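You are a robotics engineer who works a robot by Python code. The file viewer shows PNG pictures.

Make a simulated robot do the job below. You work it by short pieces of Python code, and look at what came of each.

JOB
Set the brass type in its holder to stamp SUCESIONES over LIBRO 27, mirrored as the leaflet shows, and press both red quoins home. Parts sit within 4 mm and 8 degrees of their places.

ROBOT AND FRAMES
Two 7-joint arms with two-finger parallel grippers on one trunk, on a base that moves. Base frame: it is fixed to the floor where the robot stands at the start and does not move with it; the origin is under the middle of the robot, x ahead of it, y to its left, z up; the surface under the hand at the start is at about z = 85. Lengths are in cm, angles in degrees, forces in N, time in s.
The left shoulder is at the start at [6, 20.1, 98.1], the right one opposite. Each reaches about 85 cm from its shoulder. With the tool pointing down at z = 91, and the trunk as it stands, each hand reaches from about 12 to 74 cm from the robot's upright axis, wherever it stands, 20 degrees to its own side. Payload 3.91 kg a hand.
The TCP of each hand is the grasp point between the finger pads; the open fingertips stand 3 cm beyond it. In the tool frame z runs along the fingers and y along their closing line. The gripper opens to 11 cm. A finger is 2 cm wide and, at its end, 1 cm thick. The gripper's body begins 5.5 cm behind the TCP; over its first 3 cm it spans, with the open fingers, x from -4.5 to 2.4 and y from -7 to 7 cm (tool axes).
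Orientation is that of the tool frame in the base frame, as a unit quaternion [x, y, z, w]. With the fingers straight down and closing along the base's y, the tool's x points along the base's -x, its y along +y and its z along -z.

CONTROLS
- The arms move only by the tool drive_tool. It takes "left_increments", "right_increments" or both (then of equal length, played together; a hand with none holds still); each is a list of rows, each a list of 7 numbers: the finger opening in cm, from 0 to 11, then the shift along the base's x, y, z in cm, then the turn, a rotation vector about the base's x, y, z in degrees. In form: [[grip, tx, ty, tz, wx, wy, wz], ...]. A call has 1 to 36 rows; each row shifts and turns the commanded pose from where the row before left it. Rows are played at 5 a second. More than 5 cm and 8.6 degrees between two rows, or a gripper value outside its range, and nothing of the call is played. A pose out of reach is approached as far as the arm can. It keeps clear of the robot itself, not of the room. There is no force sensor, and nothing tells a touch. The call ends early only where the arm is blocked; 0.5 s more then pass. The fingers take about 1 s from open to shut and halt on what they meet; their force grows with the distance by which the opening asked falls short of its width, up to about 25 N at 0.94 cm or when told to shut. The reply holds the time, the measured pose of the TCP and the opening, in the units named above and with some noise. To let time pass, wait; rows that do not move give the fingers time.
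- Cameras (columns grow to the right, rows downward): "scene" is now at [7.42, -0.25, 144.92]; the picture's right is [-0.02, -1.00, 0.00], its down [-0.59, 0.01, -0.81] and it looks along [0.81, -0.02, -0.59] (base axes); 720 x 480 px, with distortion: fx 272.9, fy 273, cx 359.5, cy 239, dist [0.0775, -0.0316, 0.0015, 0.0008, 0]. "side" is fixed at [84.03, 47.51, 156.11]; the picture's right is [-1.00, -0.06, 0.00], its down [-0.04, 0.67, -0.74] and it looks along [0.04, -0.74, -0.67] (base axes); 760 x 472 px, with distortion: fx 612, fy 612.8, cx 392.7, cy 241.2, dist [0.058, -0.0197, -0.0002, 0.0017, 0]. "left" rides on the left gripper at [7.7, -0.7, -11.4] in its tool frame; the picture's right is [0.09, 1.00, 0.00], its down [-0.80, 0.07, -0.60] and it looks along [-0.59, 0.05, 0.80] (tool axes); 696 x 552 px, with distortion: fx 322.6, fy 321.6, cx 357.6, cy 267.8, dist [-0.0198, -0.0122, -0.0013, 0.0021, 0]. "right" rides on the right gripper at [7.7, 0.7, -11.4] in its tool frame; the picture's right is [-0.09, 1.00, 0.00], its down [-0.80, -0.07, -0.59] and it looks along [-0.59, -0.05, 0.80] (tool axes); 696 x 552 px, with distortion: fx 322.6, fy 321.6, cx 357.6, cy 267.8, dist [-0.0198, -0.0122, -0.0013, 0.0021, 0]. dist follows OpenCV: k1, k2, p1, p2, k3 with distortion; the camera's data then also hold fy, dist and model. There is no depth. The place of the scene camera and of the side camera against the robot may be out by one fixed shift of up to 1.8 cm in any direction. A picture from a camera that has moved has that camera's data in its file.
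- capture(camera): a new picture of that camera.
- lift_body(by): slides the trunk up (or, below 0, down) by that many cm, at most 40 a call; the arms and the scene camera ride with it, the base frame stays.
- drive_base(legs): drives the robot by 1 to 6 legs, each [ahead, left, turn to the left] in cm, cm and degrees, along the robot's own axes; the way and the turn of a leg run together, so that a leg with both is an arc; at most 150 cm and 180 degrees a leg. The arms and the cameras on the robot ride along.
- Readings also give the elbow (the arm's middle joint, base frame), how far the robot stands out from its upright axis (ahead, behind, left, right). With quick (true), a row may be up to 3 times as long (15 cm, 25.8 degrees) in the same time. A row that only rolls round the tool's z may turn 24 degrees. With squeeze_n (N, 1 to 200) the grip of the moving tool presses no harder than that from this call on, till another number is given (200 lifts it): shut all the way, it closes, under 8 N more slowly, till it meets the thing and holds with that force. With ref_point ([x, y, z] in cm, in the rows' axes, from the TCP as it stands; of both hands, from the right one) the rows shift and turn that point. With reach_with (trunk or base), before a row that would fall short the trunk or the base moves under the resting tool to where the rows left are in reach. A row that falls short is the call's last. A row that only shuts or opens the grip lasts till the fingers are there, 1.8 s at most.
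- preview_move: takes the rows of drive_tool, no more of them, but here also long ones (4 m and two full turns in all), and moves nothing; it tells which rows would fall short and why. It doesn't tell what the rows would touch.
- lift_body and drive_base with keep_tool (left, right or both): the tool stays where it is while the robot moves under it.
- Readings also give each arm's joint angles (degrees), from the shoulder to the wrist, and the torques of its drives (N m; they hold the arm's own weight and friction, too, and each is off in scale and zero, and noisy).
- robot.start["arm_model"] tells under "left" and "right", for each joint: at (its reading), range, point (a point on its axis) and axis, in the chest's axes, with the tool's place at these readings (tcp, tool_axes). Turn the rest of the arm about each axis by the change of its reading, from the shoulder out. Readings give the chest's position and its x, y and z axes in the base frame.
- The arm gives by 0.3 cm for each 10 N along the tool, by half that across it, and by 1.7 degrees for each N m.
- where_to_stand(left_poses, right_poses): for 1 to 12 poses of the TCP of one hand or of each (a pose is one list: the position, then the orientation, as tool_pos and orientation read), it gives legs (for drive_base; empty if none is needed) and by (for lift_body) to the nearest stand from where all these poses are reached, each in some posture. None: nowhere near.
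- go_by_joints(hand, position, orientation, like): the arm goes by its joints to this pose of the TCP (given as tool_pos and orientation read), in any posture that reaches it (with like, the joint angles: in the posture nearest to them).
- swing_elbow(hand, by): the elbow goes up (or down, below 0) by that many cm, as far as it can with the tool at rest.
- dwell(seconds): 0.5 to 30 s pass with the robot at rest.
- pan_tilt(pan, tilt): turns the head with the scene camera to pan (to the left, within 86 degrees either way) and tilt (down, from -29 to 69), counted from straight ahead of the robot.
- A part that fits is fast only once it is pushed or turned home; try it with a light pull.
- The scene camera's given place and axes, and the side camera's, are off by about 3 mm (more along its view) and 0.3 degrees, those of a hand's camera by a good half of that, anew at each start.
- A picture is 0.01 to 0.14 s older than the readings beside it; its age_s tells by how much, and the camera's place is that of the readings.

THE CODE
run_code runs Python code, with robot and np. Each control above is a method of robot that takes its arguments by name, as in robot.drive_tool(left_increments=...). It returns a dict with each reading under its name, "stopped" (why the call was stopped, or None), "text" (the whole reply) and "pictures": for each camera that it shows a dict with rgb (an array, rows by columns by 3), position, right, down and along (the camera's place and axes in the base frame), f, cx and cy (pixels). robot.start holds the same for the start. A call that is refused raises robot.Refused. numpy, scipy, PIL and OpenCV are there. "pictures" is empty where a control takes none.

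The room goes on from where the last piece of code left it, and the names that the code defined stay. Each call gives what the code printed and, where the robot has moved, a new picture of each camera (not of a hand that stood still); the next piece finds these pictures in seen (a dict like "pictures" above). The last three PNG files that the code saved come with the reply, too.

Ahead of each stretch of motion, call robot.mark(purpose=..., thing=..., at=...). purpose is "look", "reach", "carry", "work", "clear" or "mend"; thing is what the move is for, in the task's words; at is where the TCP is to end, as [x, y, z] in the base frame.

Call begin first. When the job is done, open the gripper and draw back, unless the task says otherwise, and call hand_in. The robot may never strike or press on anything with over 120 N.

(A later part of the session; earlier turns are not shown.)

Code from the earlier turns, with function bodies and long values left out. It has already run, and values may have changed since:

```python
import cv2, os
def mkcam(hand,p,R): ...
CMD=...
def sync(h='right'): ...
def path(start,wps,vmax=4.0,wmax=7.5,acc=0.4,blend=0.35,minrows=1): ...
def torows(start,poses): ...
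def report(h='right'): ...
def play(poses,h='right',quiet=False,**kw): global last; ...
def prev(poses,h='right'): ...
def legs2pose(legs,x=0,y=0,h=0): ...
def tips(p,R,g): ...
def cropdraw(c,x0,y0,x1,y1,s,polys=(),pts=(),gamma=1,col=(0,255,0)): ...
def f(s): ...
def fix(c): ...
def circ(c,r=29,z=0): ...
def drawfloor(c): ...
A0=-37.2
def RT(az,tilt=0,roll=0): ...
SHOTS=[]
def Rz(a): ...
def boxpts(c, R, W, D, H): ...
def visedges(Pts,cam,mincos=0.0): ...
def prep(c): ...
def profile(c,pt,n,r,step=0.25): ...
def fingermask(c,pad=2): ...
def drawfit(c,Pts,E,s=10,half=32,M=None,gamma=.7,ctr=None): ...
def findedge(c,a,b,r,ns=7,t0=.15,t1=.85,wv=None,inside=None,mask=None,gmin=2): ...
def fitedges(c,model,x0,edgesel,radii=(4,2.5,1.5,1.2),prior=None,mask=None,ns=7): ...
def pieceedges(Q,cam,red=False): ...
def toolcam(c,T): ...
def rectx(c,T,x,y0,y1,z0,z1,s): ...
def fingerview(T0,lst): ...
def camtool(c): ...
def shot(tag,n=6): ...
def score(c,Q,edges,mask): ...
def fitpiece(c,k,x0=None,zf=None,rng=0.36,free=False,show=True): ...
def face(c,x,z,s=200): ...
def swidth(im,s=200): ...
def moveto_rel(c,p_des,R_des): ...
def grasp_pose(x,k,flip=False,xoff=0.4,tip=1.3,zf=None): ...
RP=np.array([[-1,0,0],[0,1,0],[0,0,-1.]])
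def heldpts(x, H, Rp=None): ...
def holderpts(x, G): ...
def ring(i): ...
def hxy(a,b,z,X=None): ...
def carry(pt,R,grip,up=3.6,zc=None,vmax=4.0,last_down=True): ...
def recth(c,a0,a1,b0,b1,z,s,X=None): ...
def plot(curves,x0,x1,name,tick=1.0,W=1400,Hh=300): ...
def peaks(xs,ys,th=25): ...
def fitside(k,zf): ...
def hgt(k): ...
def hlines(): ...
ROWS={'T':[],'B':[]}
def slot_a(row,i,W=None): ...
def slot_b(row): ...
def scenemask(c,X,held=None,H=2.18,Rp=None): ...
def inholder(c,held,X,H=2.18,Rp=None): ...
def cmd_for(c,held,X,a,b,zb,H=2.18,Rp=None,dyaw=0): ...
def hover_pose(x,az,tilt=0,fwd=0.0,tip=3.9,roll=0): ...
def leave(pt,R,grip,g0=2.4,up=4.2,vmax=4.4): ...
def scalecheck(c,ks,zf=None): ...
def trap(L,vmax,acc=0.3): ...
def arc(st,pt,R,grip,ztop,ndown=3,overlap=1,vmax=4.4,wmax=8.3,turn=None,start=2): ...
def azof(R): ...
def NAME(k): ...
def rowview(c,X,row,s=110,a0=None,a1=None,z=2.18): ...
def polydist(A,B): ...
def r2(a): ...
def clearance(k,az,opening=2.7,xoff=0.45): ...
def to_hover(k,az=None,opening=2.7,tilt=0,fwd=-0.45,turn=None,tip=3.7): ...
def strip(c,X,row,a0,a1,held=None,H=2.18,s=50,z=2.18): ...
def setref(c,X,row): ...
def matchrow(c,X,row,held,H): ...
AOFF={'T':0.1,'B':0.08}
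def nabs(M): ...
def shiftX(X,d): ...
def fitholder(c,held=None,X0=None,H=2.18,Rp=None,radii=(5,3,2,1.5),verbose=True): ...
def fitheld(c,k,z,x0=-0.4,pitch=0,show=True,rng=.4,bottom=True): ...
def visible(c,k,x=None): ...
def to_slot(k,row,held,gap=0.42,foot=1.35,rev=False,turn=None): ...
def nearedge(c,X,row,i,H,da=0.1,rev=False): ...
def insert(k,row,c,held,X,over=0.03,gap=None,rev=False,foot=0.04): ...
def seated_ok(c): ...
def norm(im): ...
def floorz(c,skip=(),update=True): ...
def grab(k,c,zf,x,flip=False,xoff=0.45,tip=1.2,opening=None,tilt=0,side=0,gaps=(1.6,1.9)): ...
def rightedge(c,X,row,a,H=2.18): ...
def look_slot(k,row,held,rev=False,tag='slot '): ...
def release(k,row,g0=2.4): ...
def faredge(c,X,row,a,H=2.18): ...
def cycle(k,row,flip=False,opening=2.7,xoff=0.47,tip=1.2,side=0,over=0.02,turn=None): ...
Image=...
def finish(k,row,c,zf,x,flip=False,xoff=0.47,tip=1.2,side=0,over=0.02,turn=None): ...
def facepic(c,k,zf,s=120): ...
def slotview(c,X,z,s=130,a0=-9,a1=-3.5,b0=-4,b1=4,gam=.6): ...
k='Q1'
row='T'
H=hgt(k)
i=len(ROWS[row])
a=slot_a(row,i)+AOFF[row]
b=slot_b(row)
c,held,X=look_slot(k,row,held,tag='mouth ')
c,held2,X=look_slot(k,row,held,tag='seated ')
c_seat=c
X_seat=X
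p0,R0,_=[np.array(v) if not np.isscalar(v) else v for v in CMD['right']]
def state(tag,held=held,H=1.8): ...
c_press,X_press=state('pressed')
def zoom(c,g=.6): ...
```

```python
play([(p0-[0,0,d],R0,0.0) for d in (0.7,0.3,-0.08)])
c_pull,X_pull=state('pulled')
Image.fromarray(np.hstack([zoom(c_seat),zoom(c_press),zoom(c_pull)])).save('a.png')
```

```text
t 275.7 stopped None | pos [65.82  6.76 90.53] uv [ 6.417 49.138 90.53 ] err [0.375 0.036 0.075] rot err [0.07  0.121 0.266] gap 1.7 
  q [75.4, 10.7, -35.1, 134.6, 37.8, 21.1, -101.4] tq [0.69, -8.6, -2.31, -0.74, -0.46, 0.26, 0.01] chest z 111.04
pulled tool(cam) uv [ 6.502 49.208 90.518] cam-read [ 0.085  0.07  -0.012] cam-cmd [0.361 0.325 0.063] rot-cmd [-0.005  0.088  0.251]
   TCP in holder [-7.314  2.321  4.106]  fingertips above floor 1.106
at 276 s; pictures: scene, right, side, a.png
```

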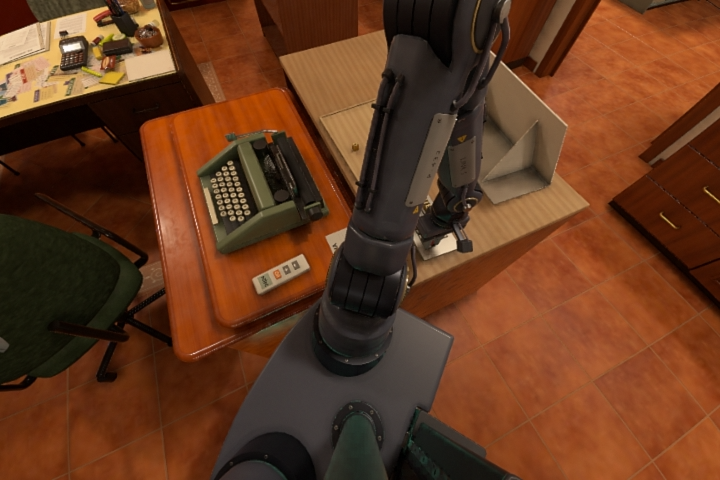

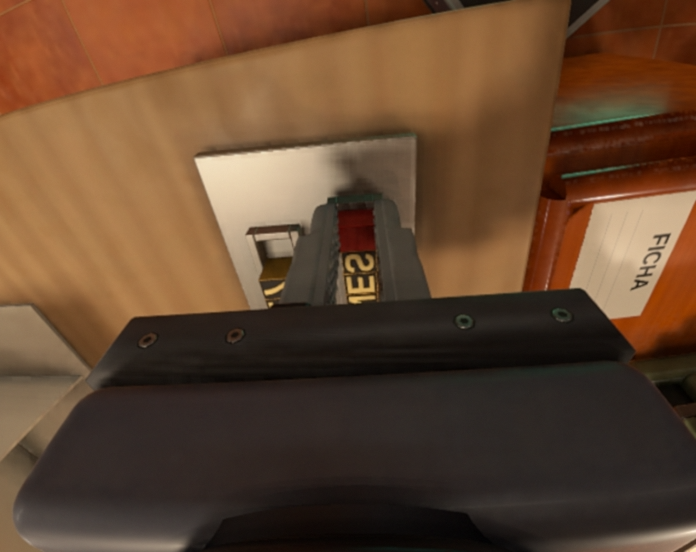

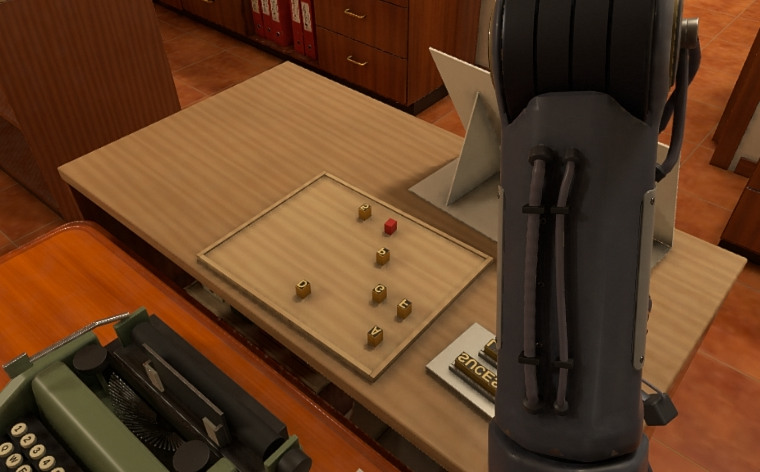

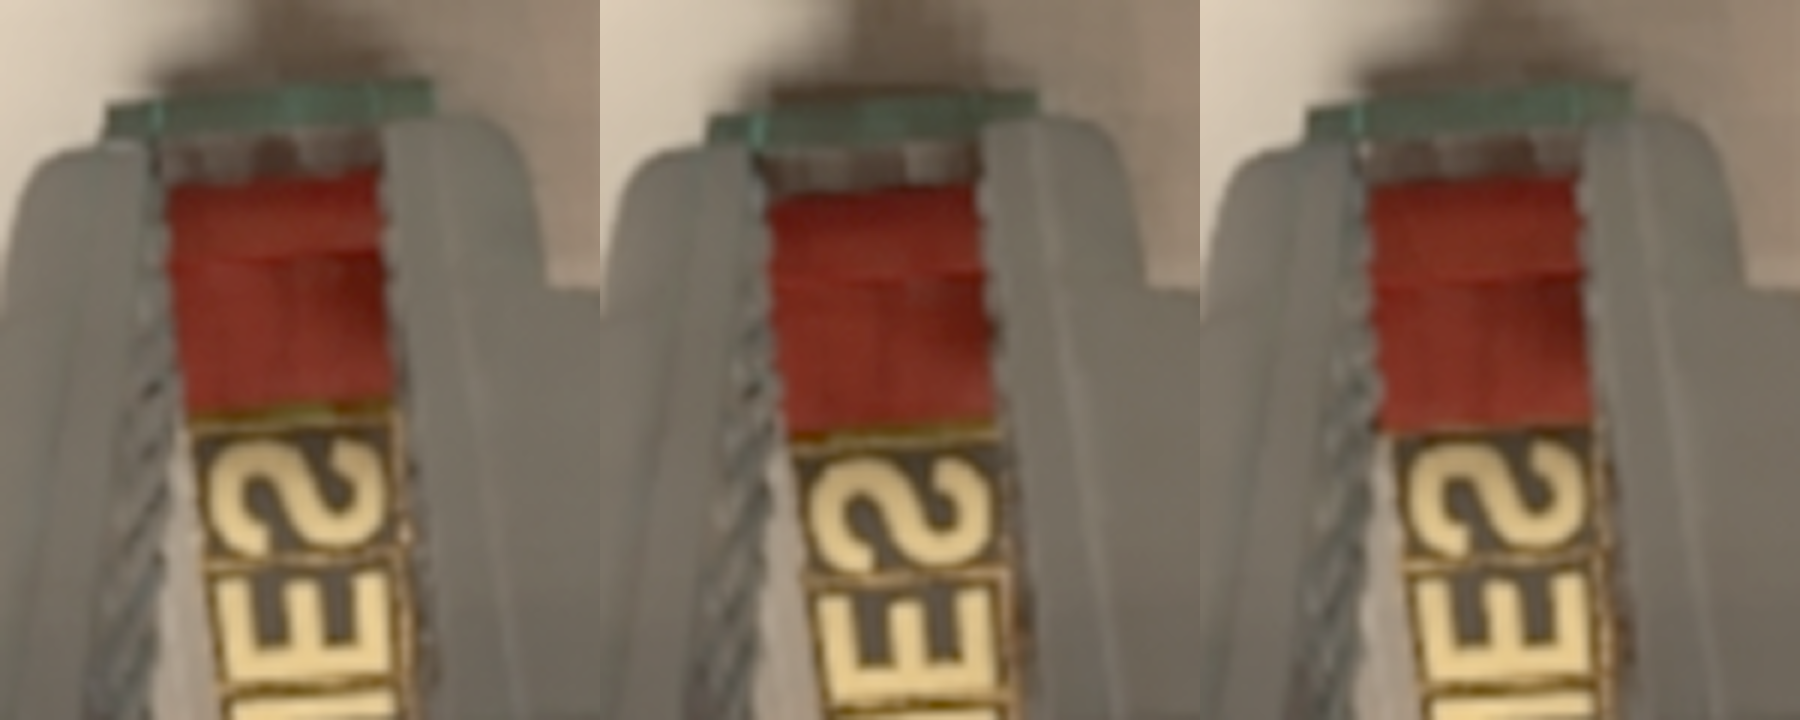

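```python
print(os.getcwd(), sorted(os.listdir('.')))
print([(i,s.get('tag'),round(s.get('t',0))) for i,s in enumerate(SHOTS[:12])])
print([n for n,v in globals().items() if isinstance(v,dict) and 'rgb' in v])
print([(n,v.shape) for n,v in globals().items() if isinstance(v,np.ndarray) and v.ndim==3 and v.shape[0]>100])
```

```text
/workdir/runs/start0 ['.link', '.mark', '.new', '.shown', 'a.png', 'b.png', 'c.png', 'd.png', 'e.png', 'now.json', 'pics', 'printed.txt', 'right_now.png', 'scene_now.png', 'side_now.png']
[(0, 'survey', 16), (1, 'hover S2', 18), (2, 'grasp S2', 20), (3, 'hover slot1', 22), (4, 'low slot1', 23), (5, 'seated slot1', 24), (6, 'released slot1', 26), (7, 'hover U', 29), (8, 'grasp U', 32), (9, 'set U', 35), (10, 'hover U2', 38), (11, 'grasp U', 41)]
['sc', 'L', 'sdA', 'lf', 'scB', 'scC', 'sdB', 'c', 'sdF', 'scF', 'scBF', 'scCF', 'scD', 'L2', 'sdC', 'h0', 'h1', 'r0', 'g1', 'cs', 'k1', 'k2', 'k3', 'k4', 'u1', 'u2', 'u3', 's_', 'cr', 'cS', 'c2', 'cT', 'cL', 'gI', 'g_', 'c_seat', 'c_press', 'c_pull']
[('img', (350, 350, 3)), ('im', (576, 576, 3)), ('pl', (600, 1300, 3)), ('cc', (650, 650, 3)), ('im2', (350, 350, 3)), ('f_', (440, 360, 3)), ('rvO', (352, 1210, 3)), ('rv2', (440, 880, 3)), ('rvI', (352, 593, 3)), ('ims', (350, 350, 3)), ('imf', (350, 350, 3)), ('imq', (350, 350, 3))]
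at 276 s; pictures: none, as the robot has not moved
```

```python
for n,f in (('lf','a.png'),('L2','b.png'),('L','c.png')):
    v=globals()[n]; print(n,v['rgb'].shape,v['position']); Image.fromarray(cv2.resize(v['rgb'].astype(np.uint8),None,fx=2,fy=2,interpolation=cv2.INTER_CUBIC)).save(f)
```

```text
lf (552, 696, 3) [ 39.76 -60.38 120.04]
L2 (552, 696, 3) [ 79.21  65.2  130.39]
L (552, 696, 3) [ 33.74  15.81 117.31]
at 276 s; pictures: a.png, b.png, c.png
```

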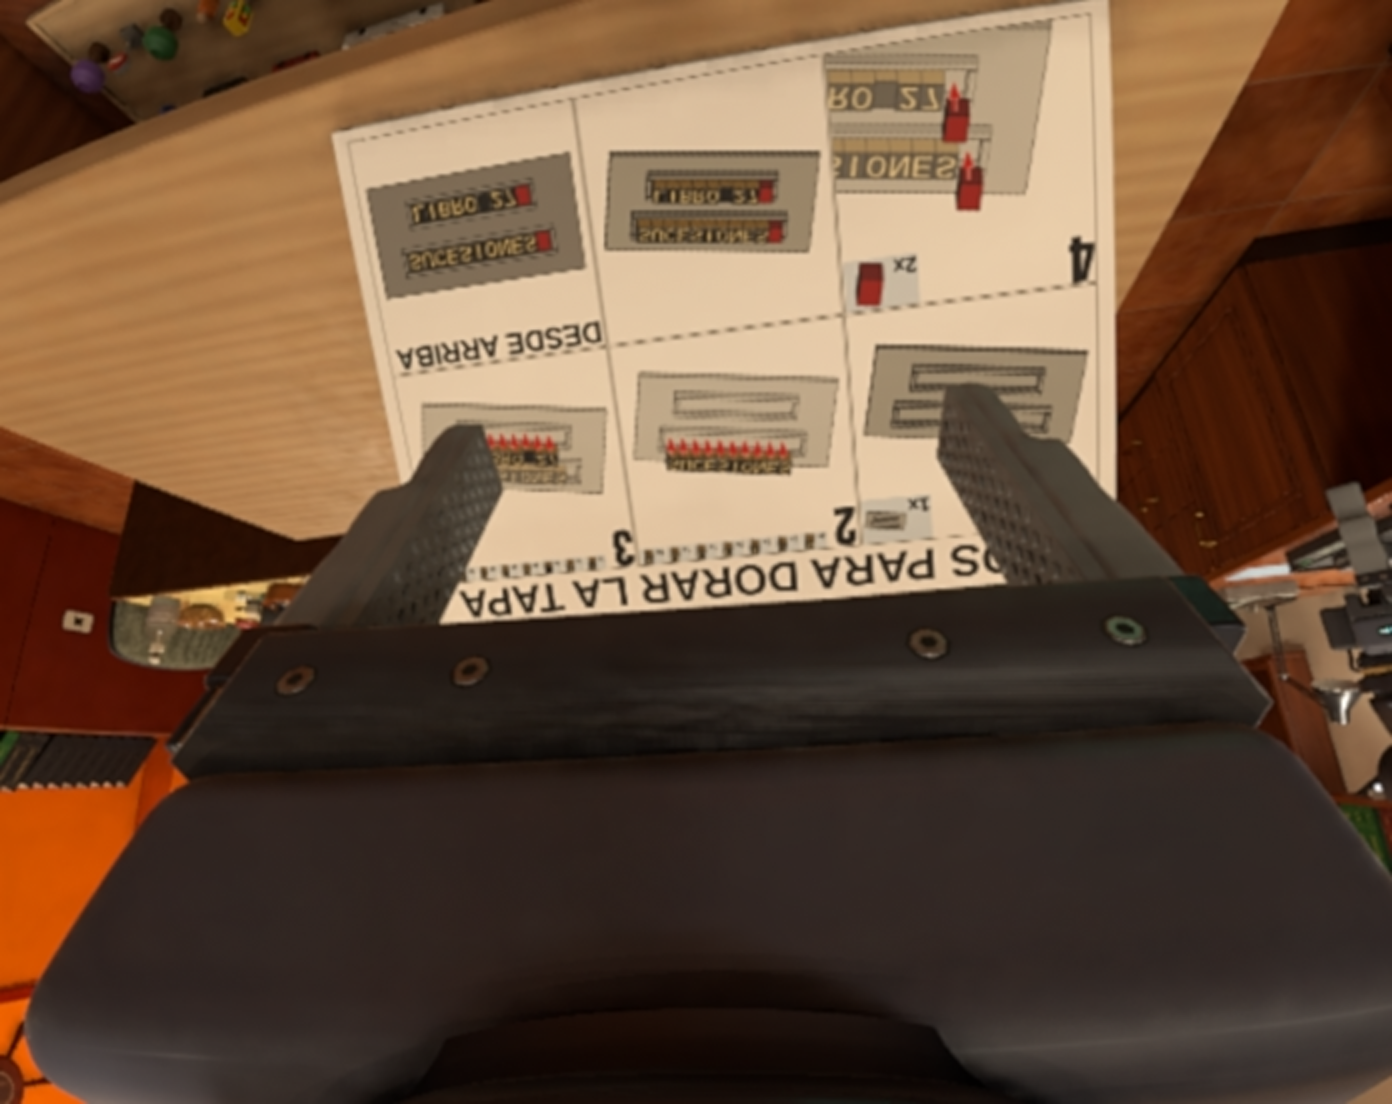

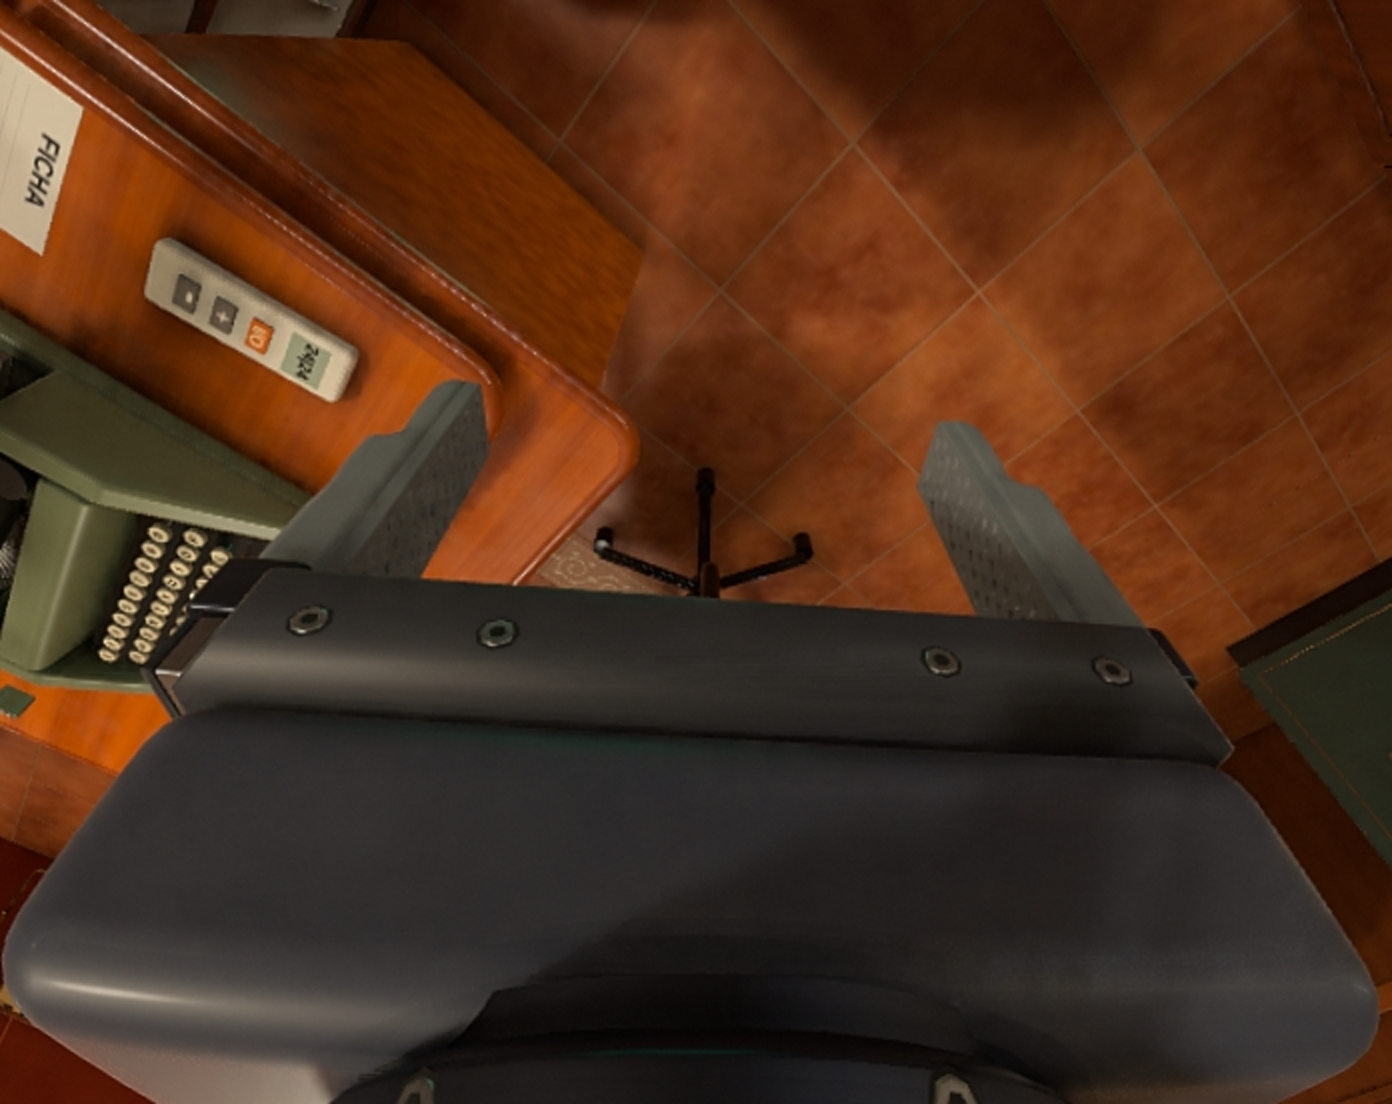

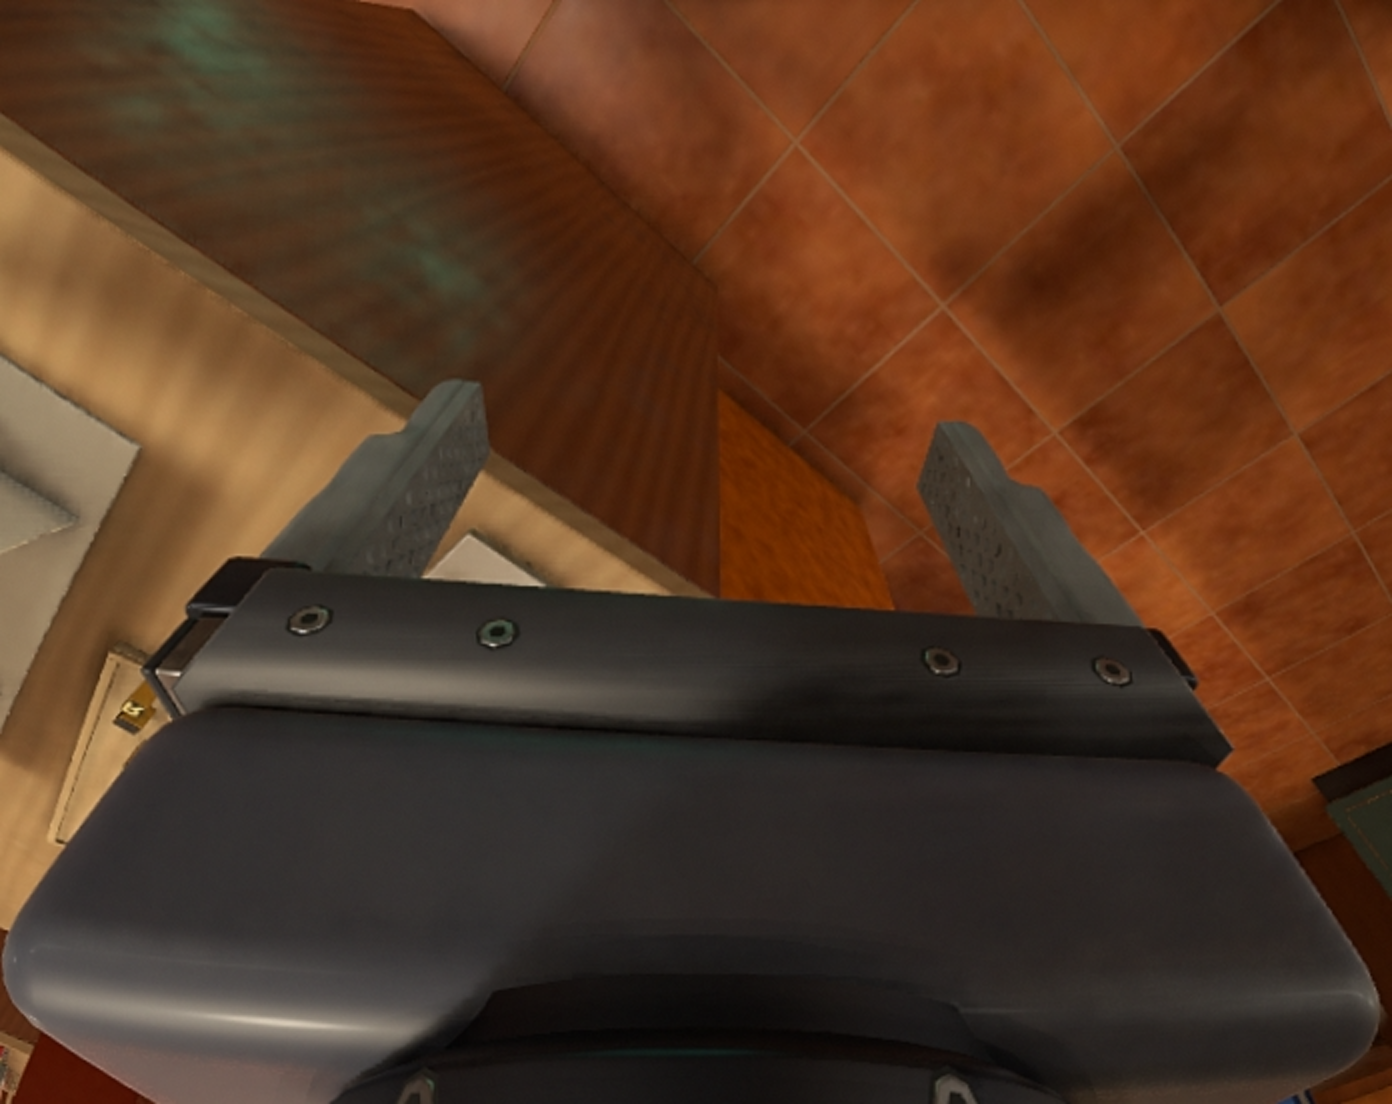

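```python
def tcp_cmd(c,X,a,b,tip):
    return moveto_rel(c,hxy(a,b,tip+3.0,X),Rz(X[2]+A0)@RP.T)
robot.mark(purpose='mend',thing='red quoin of the top row',at=[float(v) for v in hxy(-7.42,2.285,4.8)])
c,X=c_pull,X_pull
pa,Ra=tcp_cmd(c,X,-7.31,2.3,0.86)
play([(pa,Ra,0.0),(pa,Ra,2.4)],quiet=True)
c_rel,X_rel=state('let go',held=None)
c,X=c_rel,X_rel
ps=[(*tcp_cmd(c,X,aa,2.285,tp),g) for aa,tp,g in ((-7.33,1.4,2.4),(-7.40,2.1,2.4),(-7.45,2.35,2.4),(-7.45,2.35,0.0))]
play(ps)
c_ab,X_ab=state('above',held=None)
Image.fromarray(np.hstack([zoom(c_rel),zoom(c_ab)])).save('a.png')
```

```text
let go tool(cam) uv [ 6.328 49.119 90.307] cam-read [ 0.059 -0.032  0.097] cam-cmd [0.185 0.258 0.098] rot-cmd [0.197 0.229 0.155]
   TCP in holder [-7.465  2.299  3.886]  fingertips above floor 0.886
t 278.3 stopped None | pos [65.68  6.75 91.78] uv [ 6.312 49.045 91.78 ] err [0.243 0.065 0.108] rot err [-0.059  0.202  0.136] gap 0.0 
  q [71.8, 7.9, -38.5, 134.4, 30.6, 23.0, -94.6] tq [0.4, -8.48, -1.24, -2.31, 0.0, 0.0, -0.01] chest z 111.05
above tool(cam) uv [ 6.484 49.122 91.669] cam-read [ 0.172  0.077 -0.111] cam-cmd [ 0.327  0.276 -0.003] rot-cmd [0.115 0.215 0.048]
   TCP in holder [-7.334  2.272  5.374]  fingertips above floor 2.374
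at 278 s; pictures: scene, right, side, a.png
```

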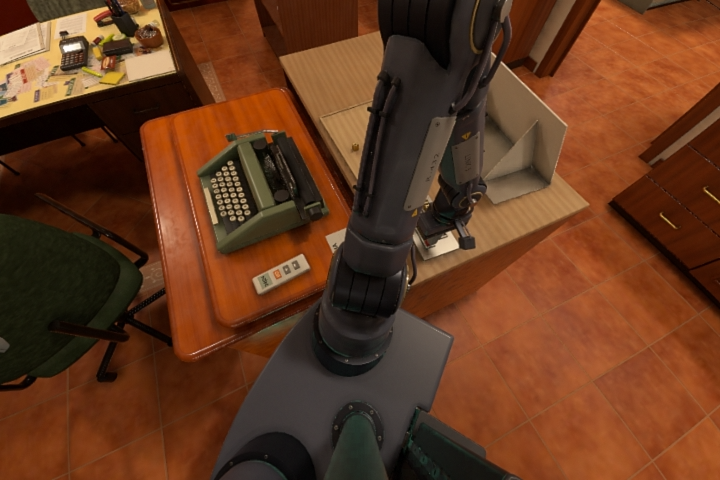

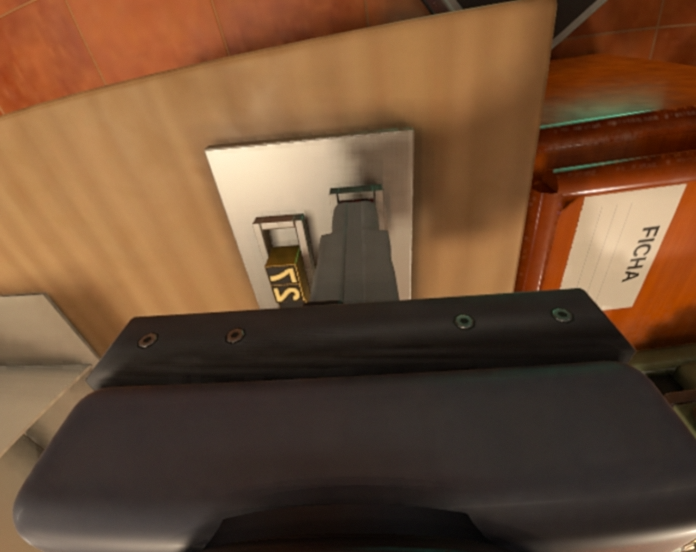

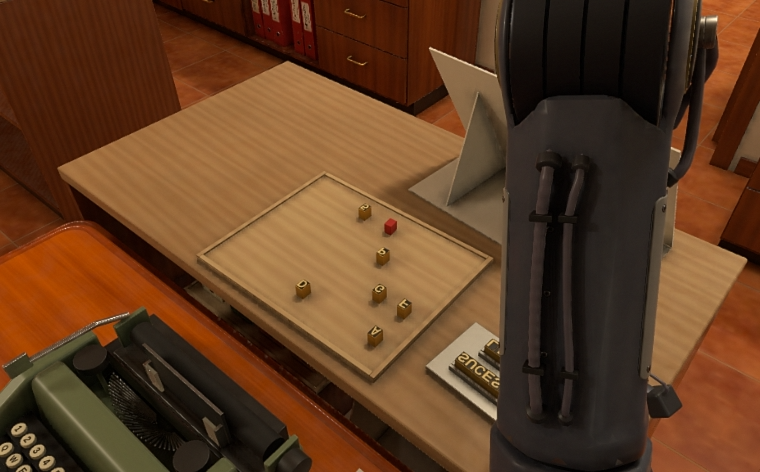

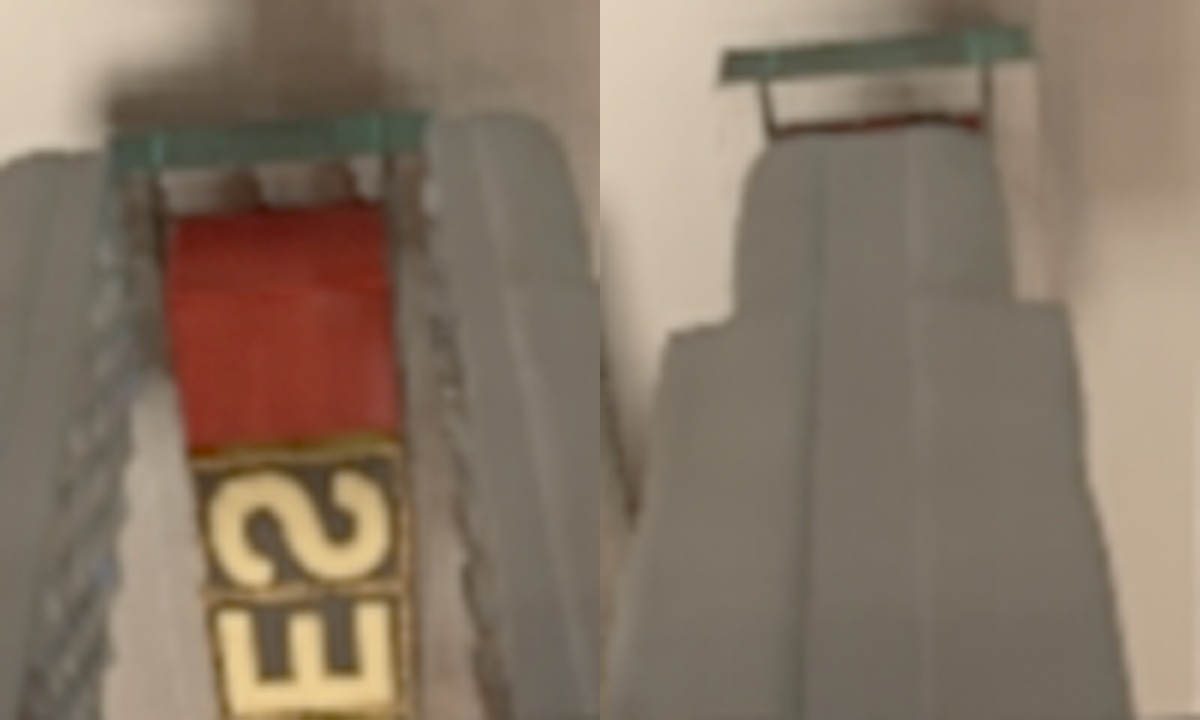

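```python
c,X=c_ab,X_ab
robot.mark(purpose='work',thing='red quoin of the top row',at=[float(v) for v in hxy(-7.42,2.285,4.8)])
ps=[(*tcp_cmd(c,X,-7.42,2.285,tp),0.0) for tp in (2.0,1.7,1.3,0.9,0.55,0.25,0.25)]
try: play(ps)
except RuntimeError as e: print('stopped')
c_p2,X_p2=state('pressing',held=None)
Image.fromarray(np.hstack([zoom(c_ab),zoom(c_p2)])).save('a.png')
```

```text
t 279.8 stopped None | pos [65.49  6.86 91.12] uv [ 6.094 49.018 91.12 ] err [0.11  0.109 1.572] rot err [-0.958 -0.361 -0.115] gap 0.0 
  q [76.3, 9.9, -35.2, 134.6, 38.5, 21.7, -102.8] tq [0.37, 3.35, -0.32, 4.19, -0.62, -0.24, -0.11] chest z 111.06
pressing tool(cam) uv [ 6.201 49.06  91.101] cam-read [ 0.108  0.042 -0.019] cam-cmd [0.129 0.195 1.553] rot-cmd [-0.988 -0.32   0.032]
   TCP in holder [-7.562  2.229  4.706]  fingertips above floor 1.706
at 280 s; pictures: scene, right, side, a.png
```

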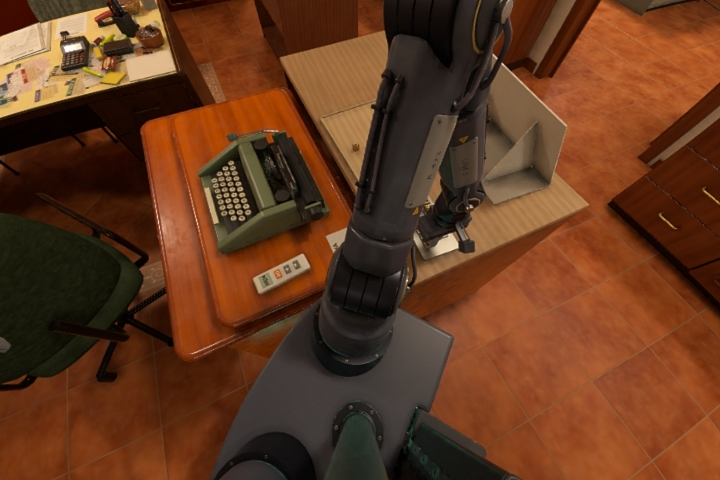

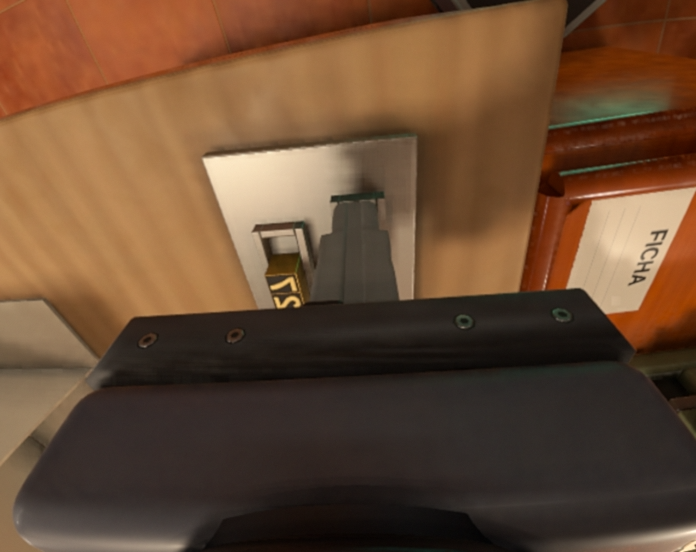

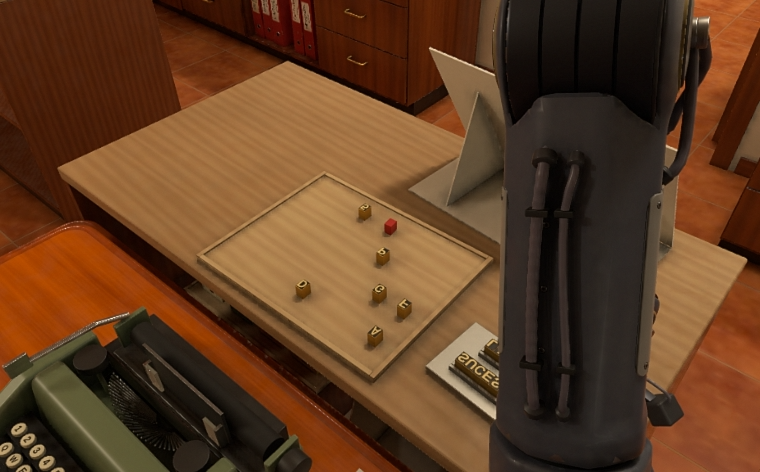

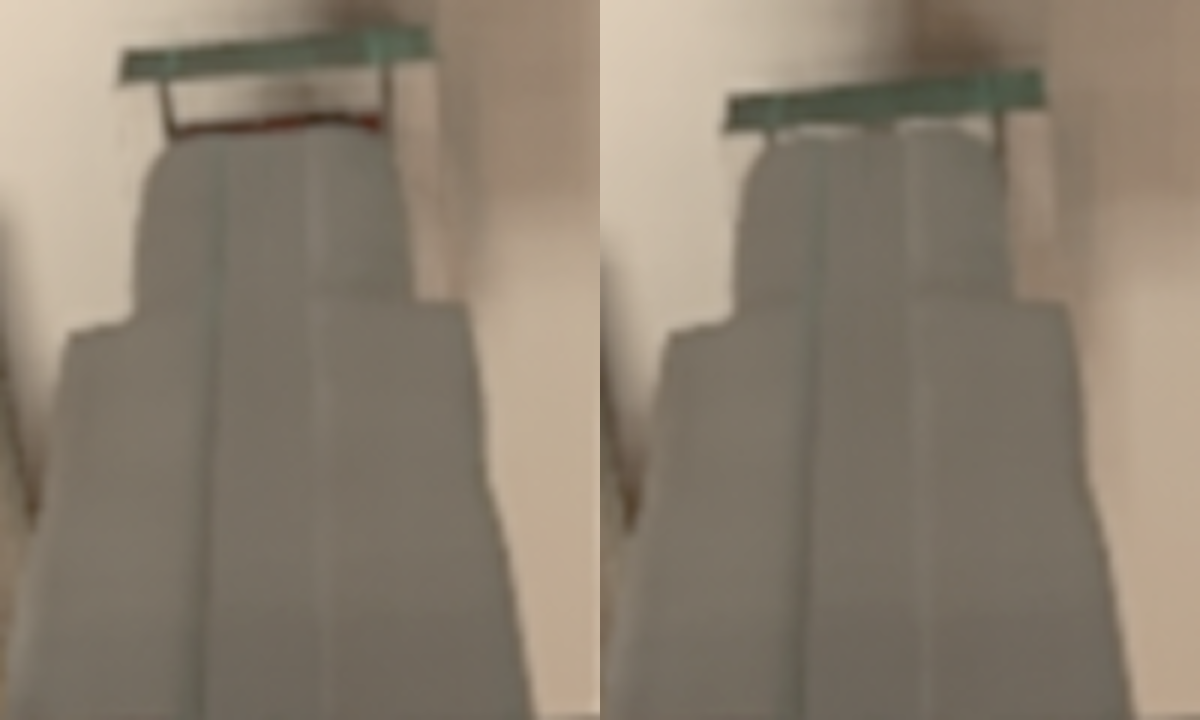

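```python
c,X=c_ab,X_ab
ps=[(*tcp_cmd(c,X,aa,2.285,tp),g) for aa,tp,g in ((-7.42,0.9,0),(-7.42,1.6,0),(-7.40,2.15,0),(-7.40,2.15,2.6),(-7.36,1.6,2.6),(-7.33,1.1,2.6))]
play(ps,squeeze_n=12)
c_o,X_o=state('around',held=None)
p0,R0,_=CMD['right']; play([(p0,R0,0.0)])
c_g,X_g=state('gripped')
play([(p0+[0,0,.15],R0,0.0),(p0+[0,0,.28],R0,0.0)])
c_t,X_t=state('tugged')
Image.fromarray(np.hstack([zoom(c_o),zoom(c_g),zoom(c_t)])).save('a.png')
```

```text
t 282.0 stopped None | pos [65.76  6.87 90.45] uv [ 6.303 49.189 90.45 ] err [0.312 0.178 0.052] rot err [0.156 0.322 0.141] gap 2.6 
  q [74.8, 10.9, -35.6, 134.6, 37.0, 21.2, -100.3] tq [0.63, -8.66, -1.07, -1.84, 0.04, -0.07, -0.03] chest z 111.06
around tool(cam) uv [ 6.183 49.194 90.514] cam-read [-0.12   0.004  0.064] cam-cmd [0.021 0.335 0.116] rot-cmd [0.202 0.399 0.036]
   TCP in holder [-7.392  2.362  4.116]  fingertips above floor 1.116
t 283.1 stopped None | pos [65.72  6.84 90.45] uv [ 6.289 49.141 90.45 ] err [0.272 0.148 0.052] rot err [ 0.263  0.281 -0.073] gap 1.72 
  q [74.9, 11.0, -35.7, 134.4, 36.9, 21.5, -100.3] tq [0.68, -8.54, -1.18, -1.62, -0.04, 0.25, -0.05] chest z 111.06
gripped tool(cam) uv [ 6.304 49.074 90.485] cam-read [ 0.015 -0.067  0.035] cam-cmd [0.142 0.215 0.087] rot-cmd [ 0.234  0.253 -0.124]
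   TCP in holder [-7.416  2.314  4.102]  fingertips above floor 1.102
t 283.8 stopped None | pos [65.75  6.79 90.73] uv [ 6.343 49.119 90.73 ] err [0.302 0.098 0.052] rot err [ 0.263  0.281 -0.073] gap 1.72 
  q [73.9, 10.4, -36.5, 134.4, 35.3, 21.8, -98.7] tq [-0.1, -9.01, -1.27, -1.53, -0.08, 0.14, 0.0] chest z 111.06
tugged tool(cam) uv [ 6.301 49.073 90.858] cam-read [-0.042 -0.046  0.128] cam-cmd [0.139 0.215 0.18 ] rot-cmd [ 0.368  0.291 -0.073]
   TCP in holder [-7.357  2.315  4.377]  fingertips above floor 1.377
at 284 s; pictures: scene, right, left, side, a.png
```

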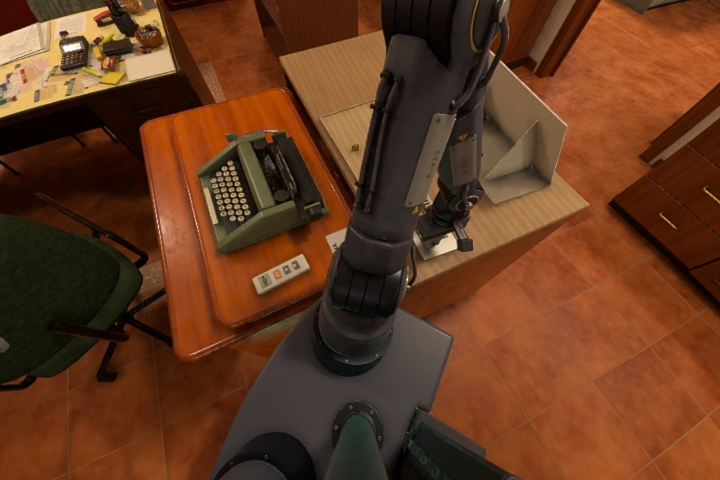

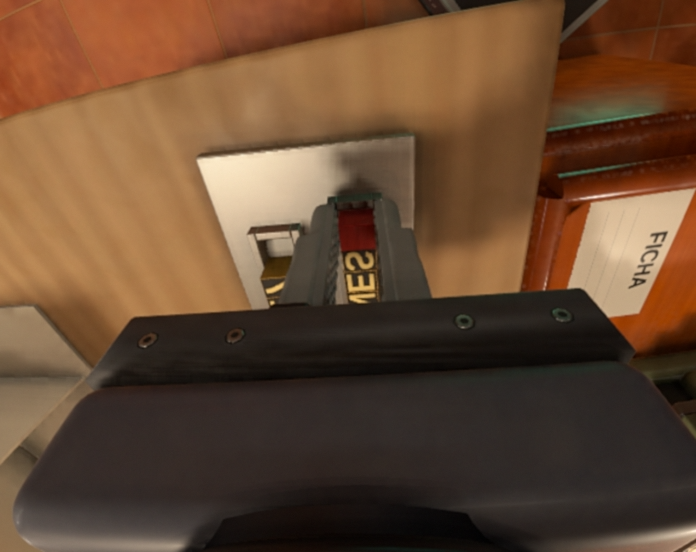

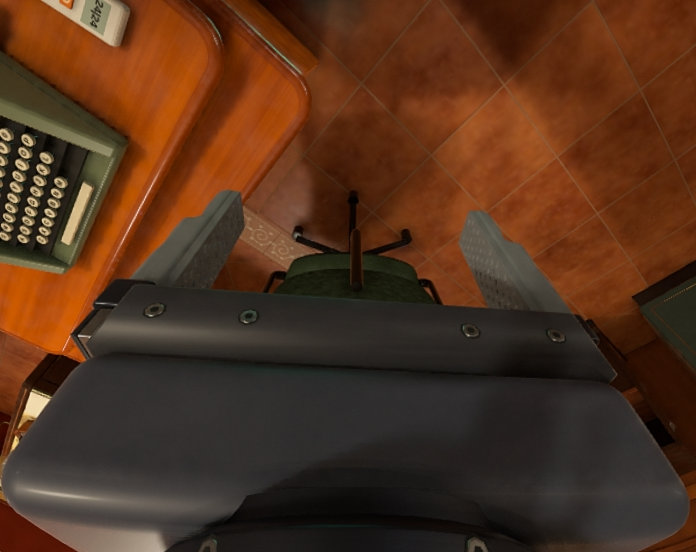

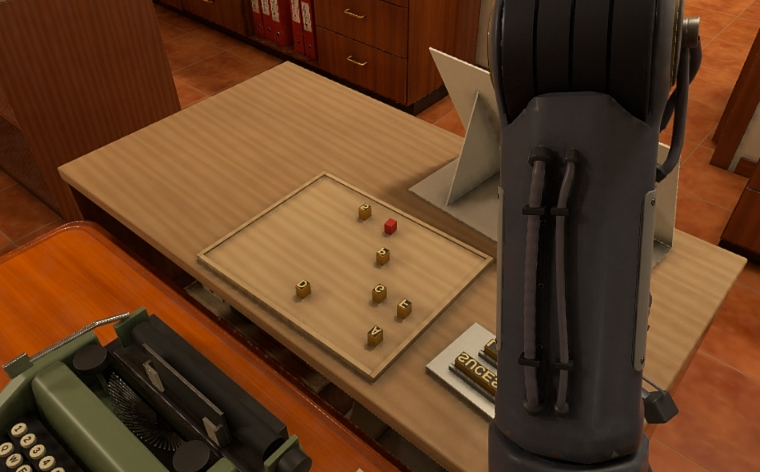

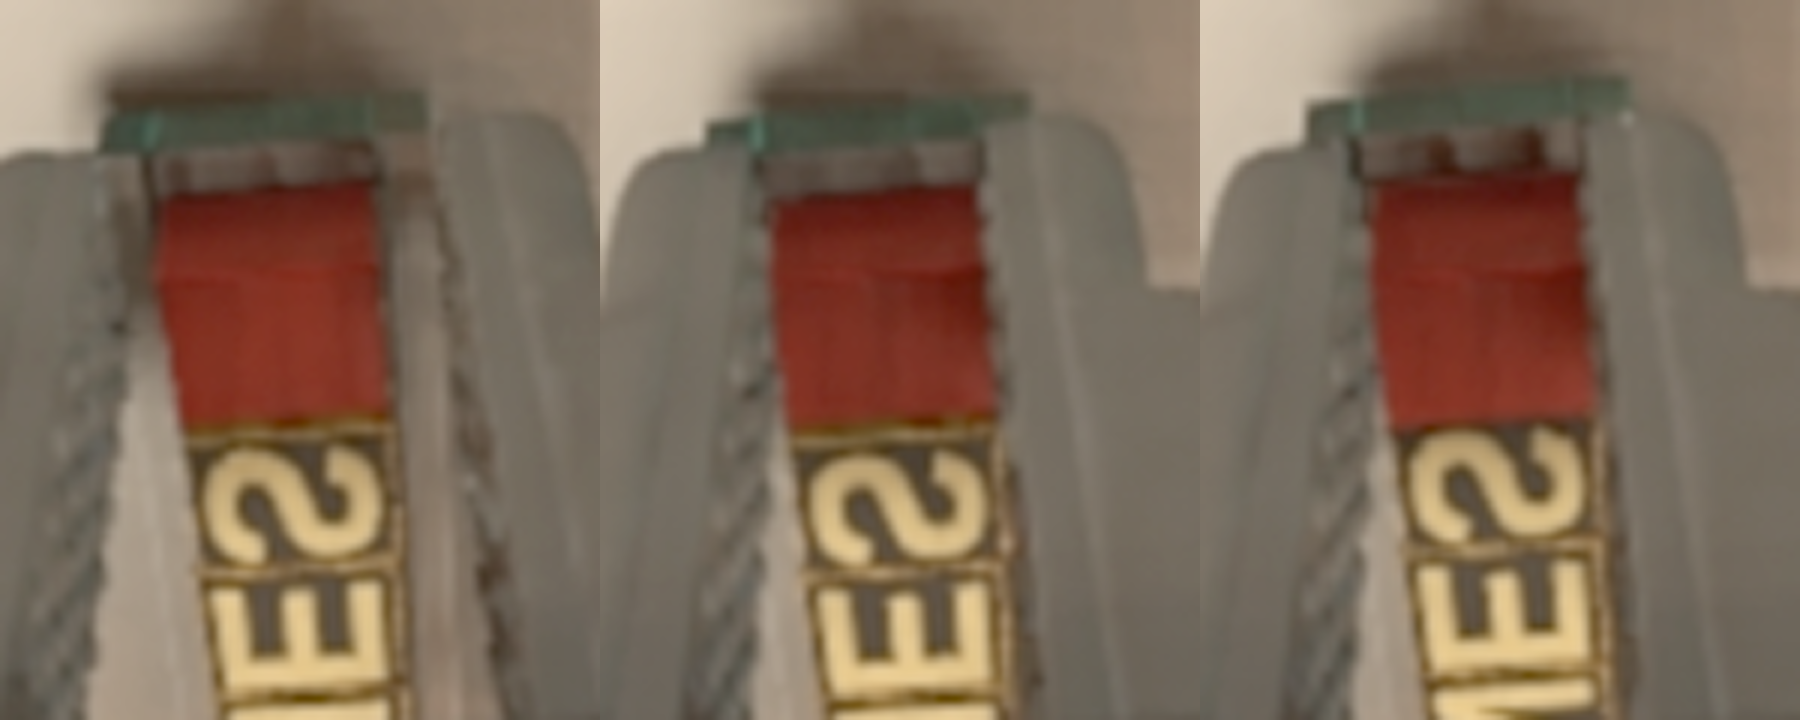

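```python
robot.mark(purpose='mend',thing='red quoin of the top row',at=[float(v) for v in hxy(-7.6,2.285,4.1)])
hq,imq=fitheld(c_g,'Q1',4.102-1.8,-0.55,0,rng=.2,bottom=False)
hq2,imq2=fitheld(c_t,'Q1',hq[2],hq[0],0,rng=.06,bottom=False)
print('quoin in holder', inholder(c_g,hq,X_g,1.8), inholder(c_t,hq2,X_t,1.8))
held=hq2
c,X=c_t,X_t
play([(*cmd_for(c,held,X,aa,2.285,zb,1.8),0.0) for aa,zb in ((-6.95,0.28),(-7.05,0.26),(-7.05,0.12),(-7.05,0.0))],squeeze_n=25)
c_s,X_s=state('at stop',held=held)
hq3,imq3=fitheld(c_s,'Q1',held[2],held[0],0,rng=.06,bottom=False)
print('quoin in holder', inholder(c_s,hq3,X_s,1.8))
Image.fromarray(np.hstack([imq,imq2,imq3])).save('b.png')
Image.fromarray(np.hstack([zoom(c_g),zoom(c_t),zoom(c_s)])).save('a.png')
```

```text
held Q1 [-0.645  0.     2.302  0.   ] edge res [0.45, -0.34, None]
  held Q1 [-0.617  0.     2.302  0.   ] edge res [0.27, -0.3, None]
quoin in holder (array([-6.775,  2.313,  1.799]), array([ 0.063,  0.107, -0.312])) (array([-6.748,  2.318,  2.072]), array([ 0.14 ,  0.223, -0.307]))
t 284.8 stopped None | pos [65.55  6.85 90.58] uv [ 6.148 49.046 90.58 ] err [ 0.356 -0.023  0.177] rot err [-0.009 -0.056  0.196] gap 1.68 
  q [76.4, 10.6, -34.8, 134.7, 38.6, 21.4, -103.2] tq [1.34, -7.87, -2.05, -1.53, -0.26, -0.29, -0.06] chest z 111.06
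at stop tool(cam) uv [ 6.268 49.104 90.517] cam-read [ 0.12   0.058 -0.063] cam-cmd [0.418 0.255 0.113] rot-cmd [ 0.016 -0.05   0.21 ]
   TCP in holder [-7.516  2.278  4.207]  fingertips above floor 1.207
  held Q1 [-0.624  0.     2.302  0.   ] edge res [0.29, -0.46, None]
quoin in holder (array([-6.872,  2.278,  1.911]), array([-0.039, -0.489,  0.223]))
at 285 s; pictures: scene, side, b.png, a.png
```

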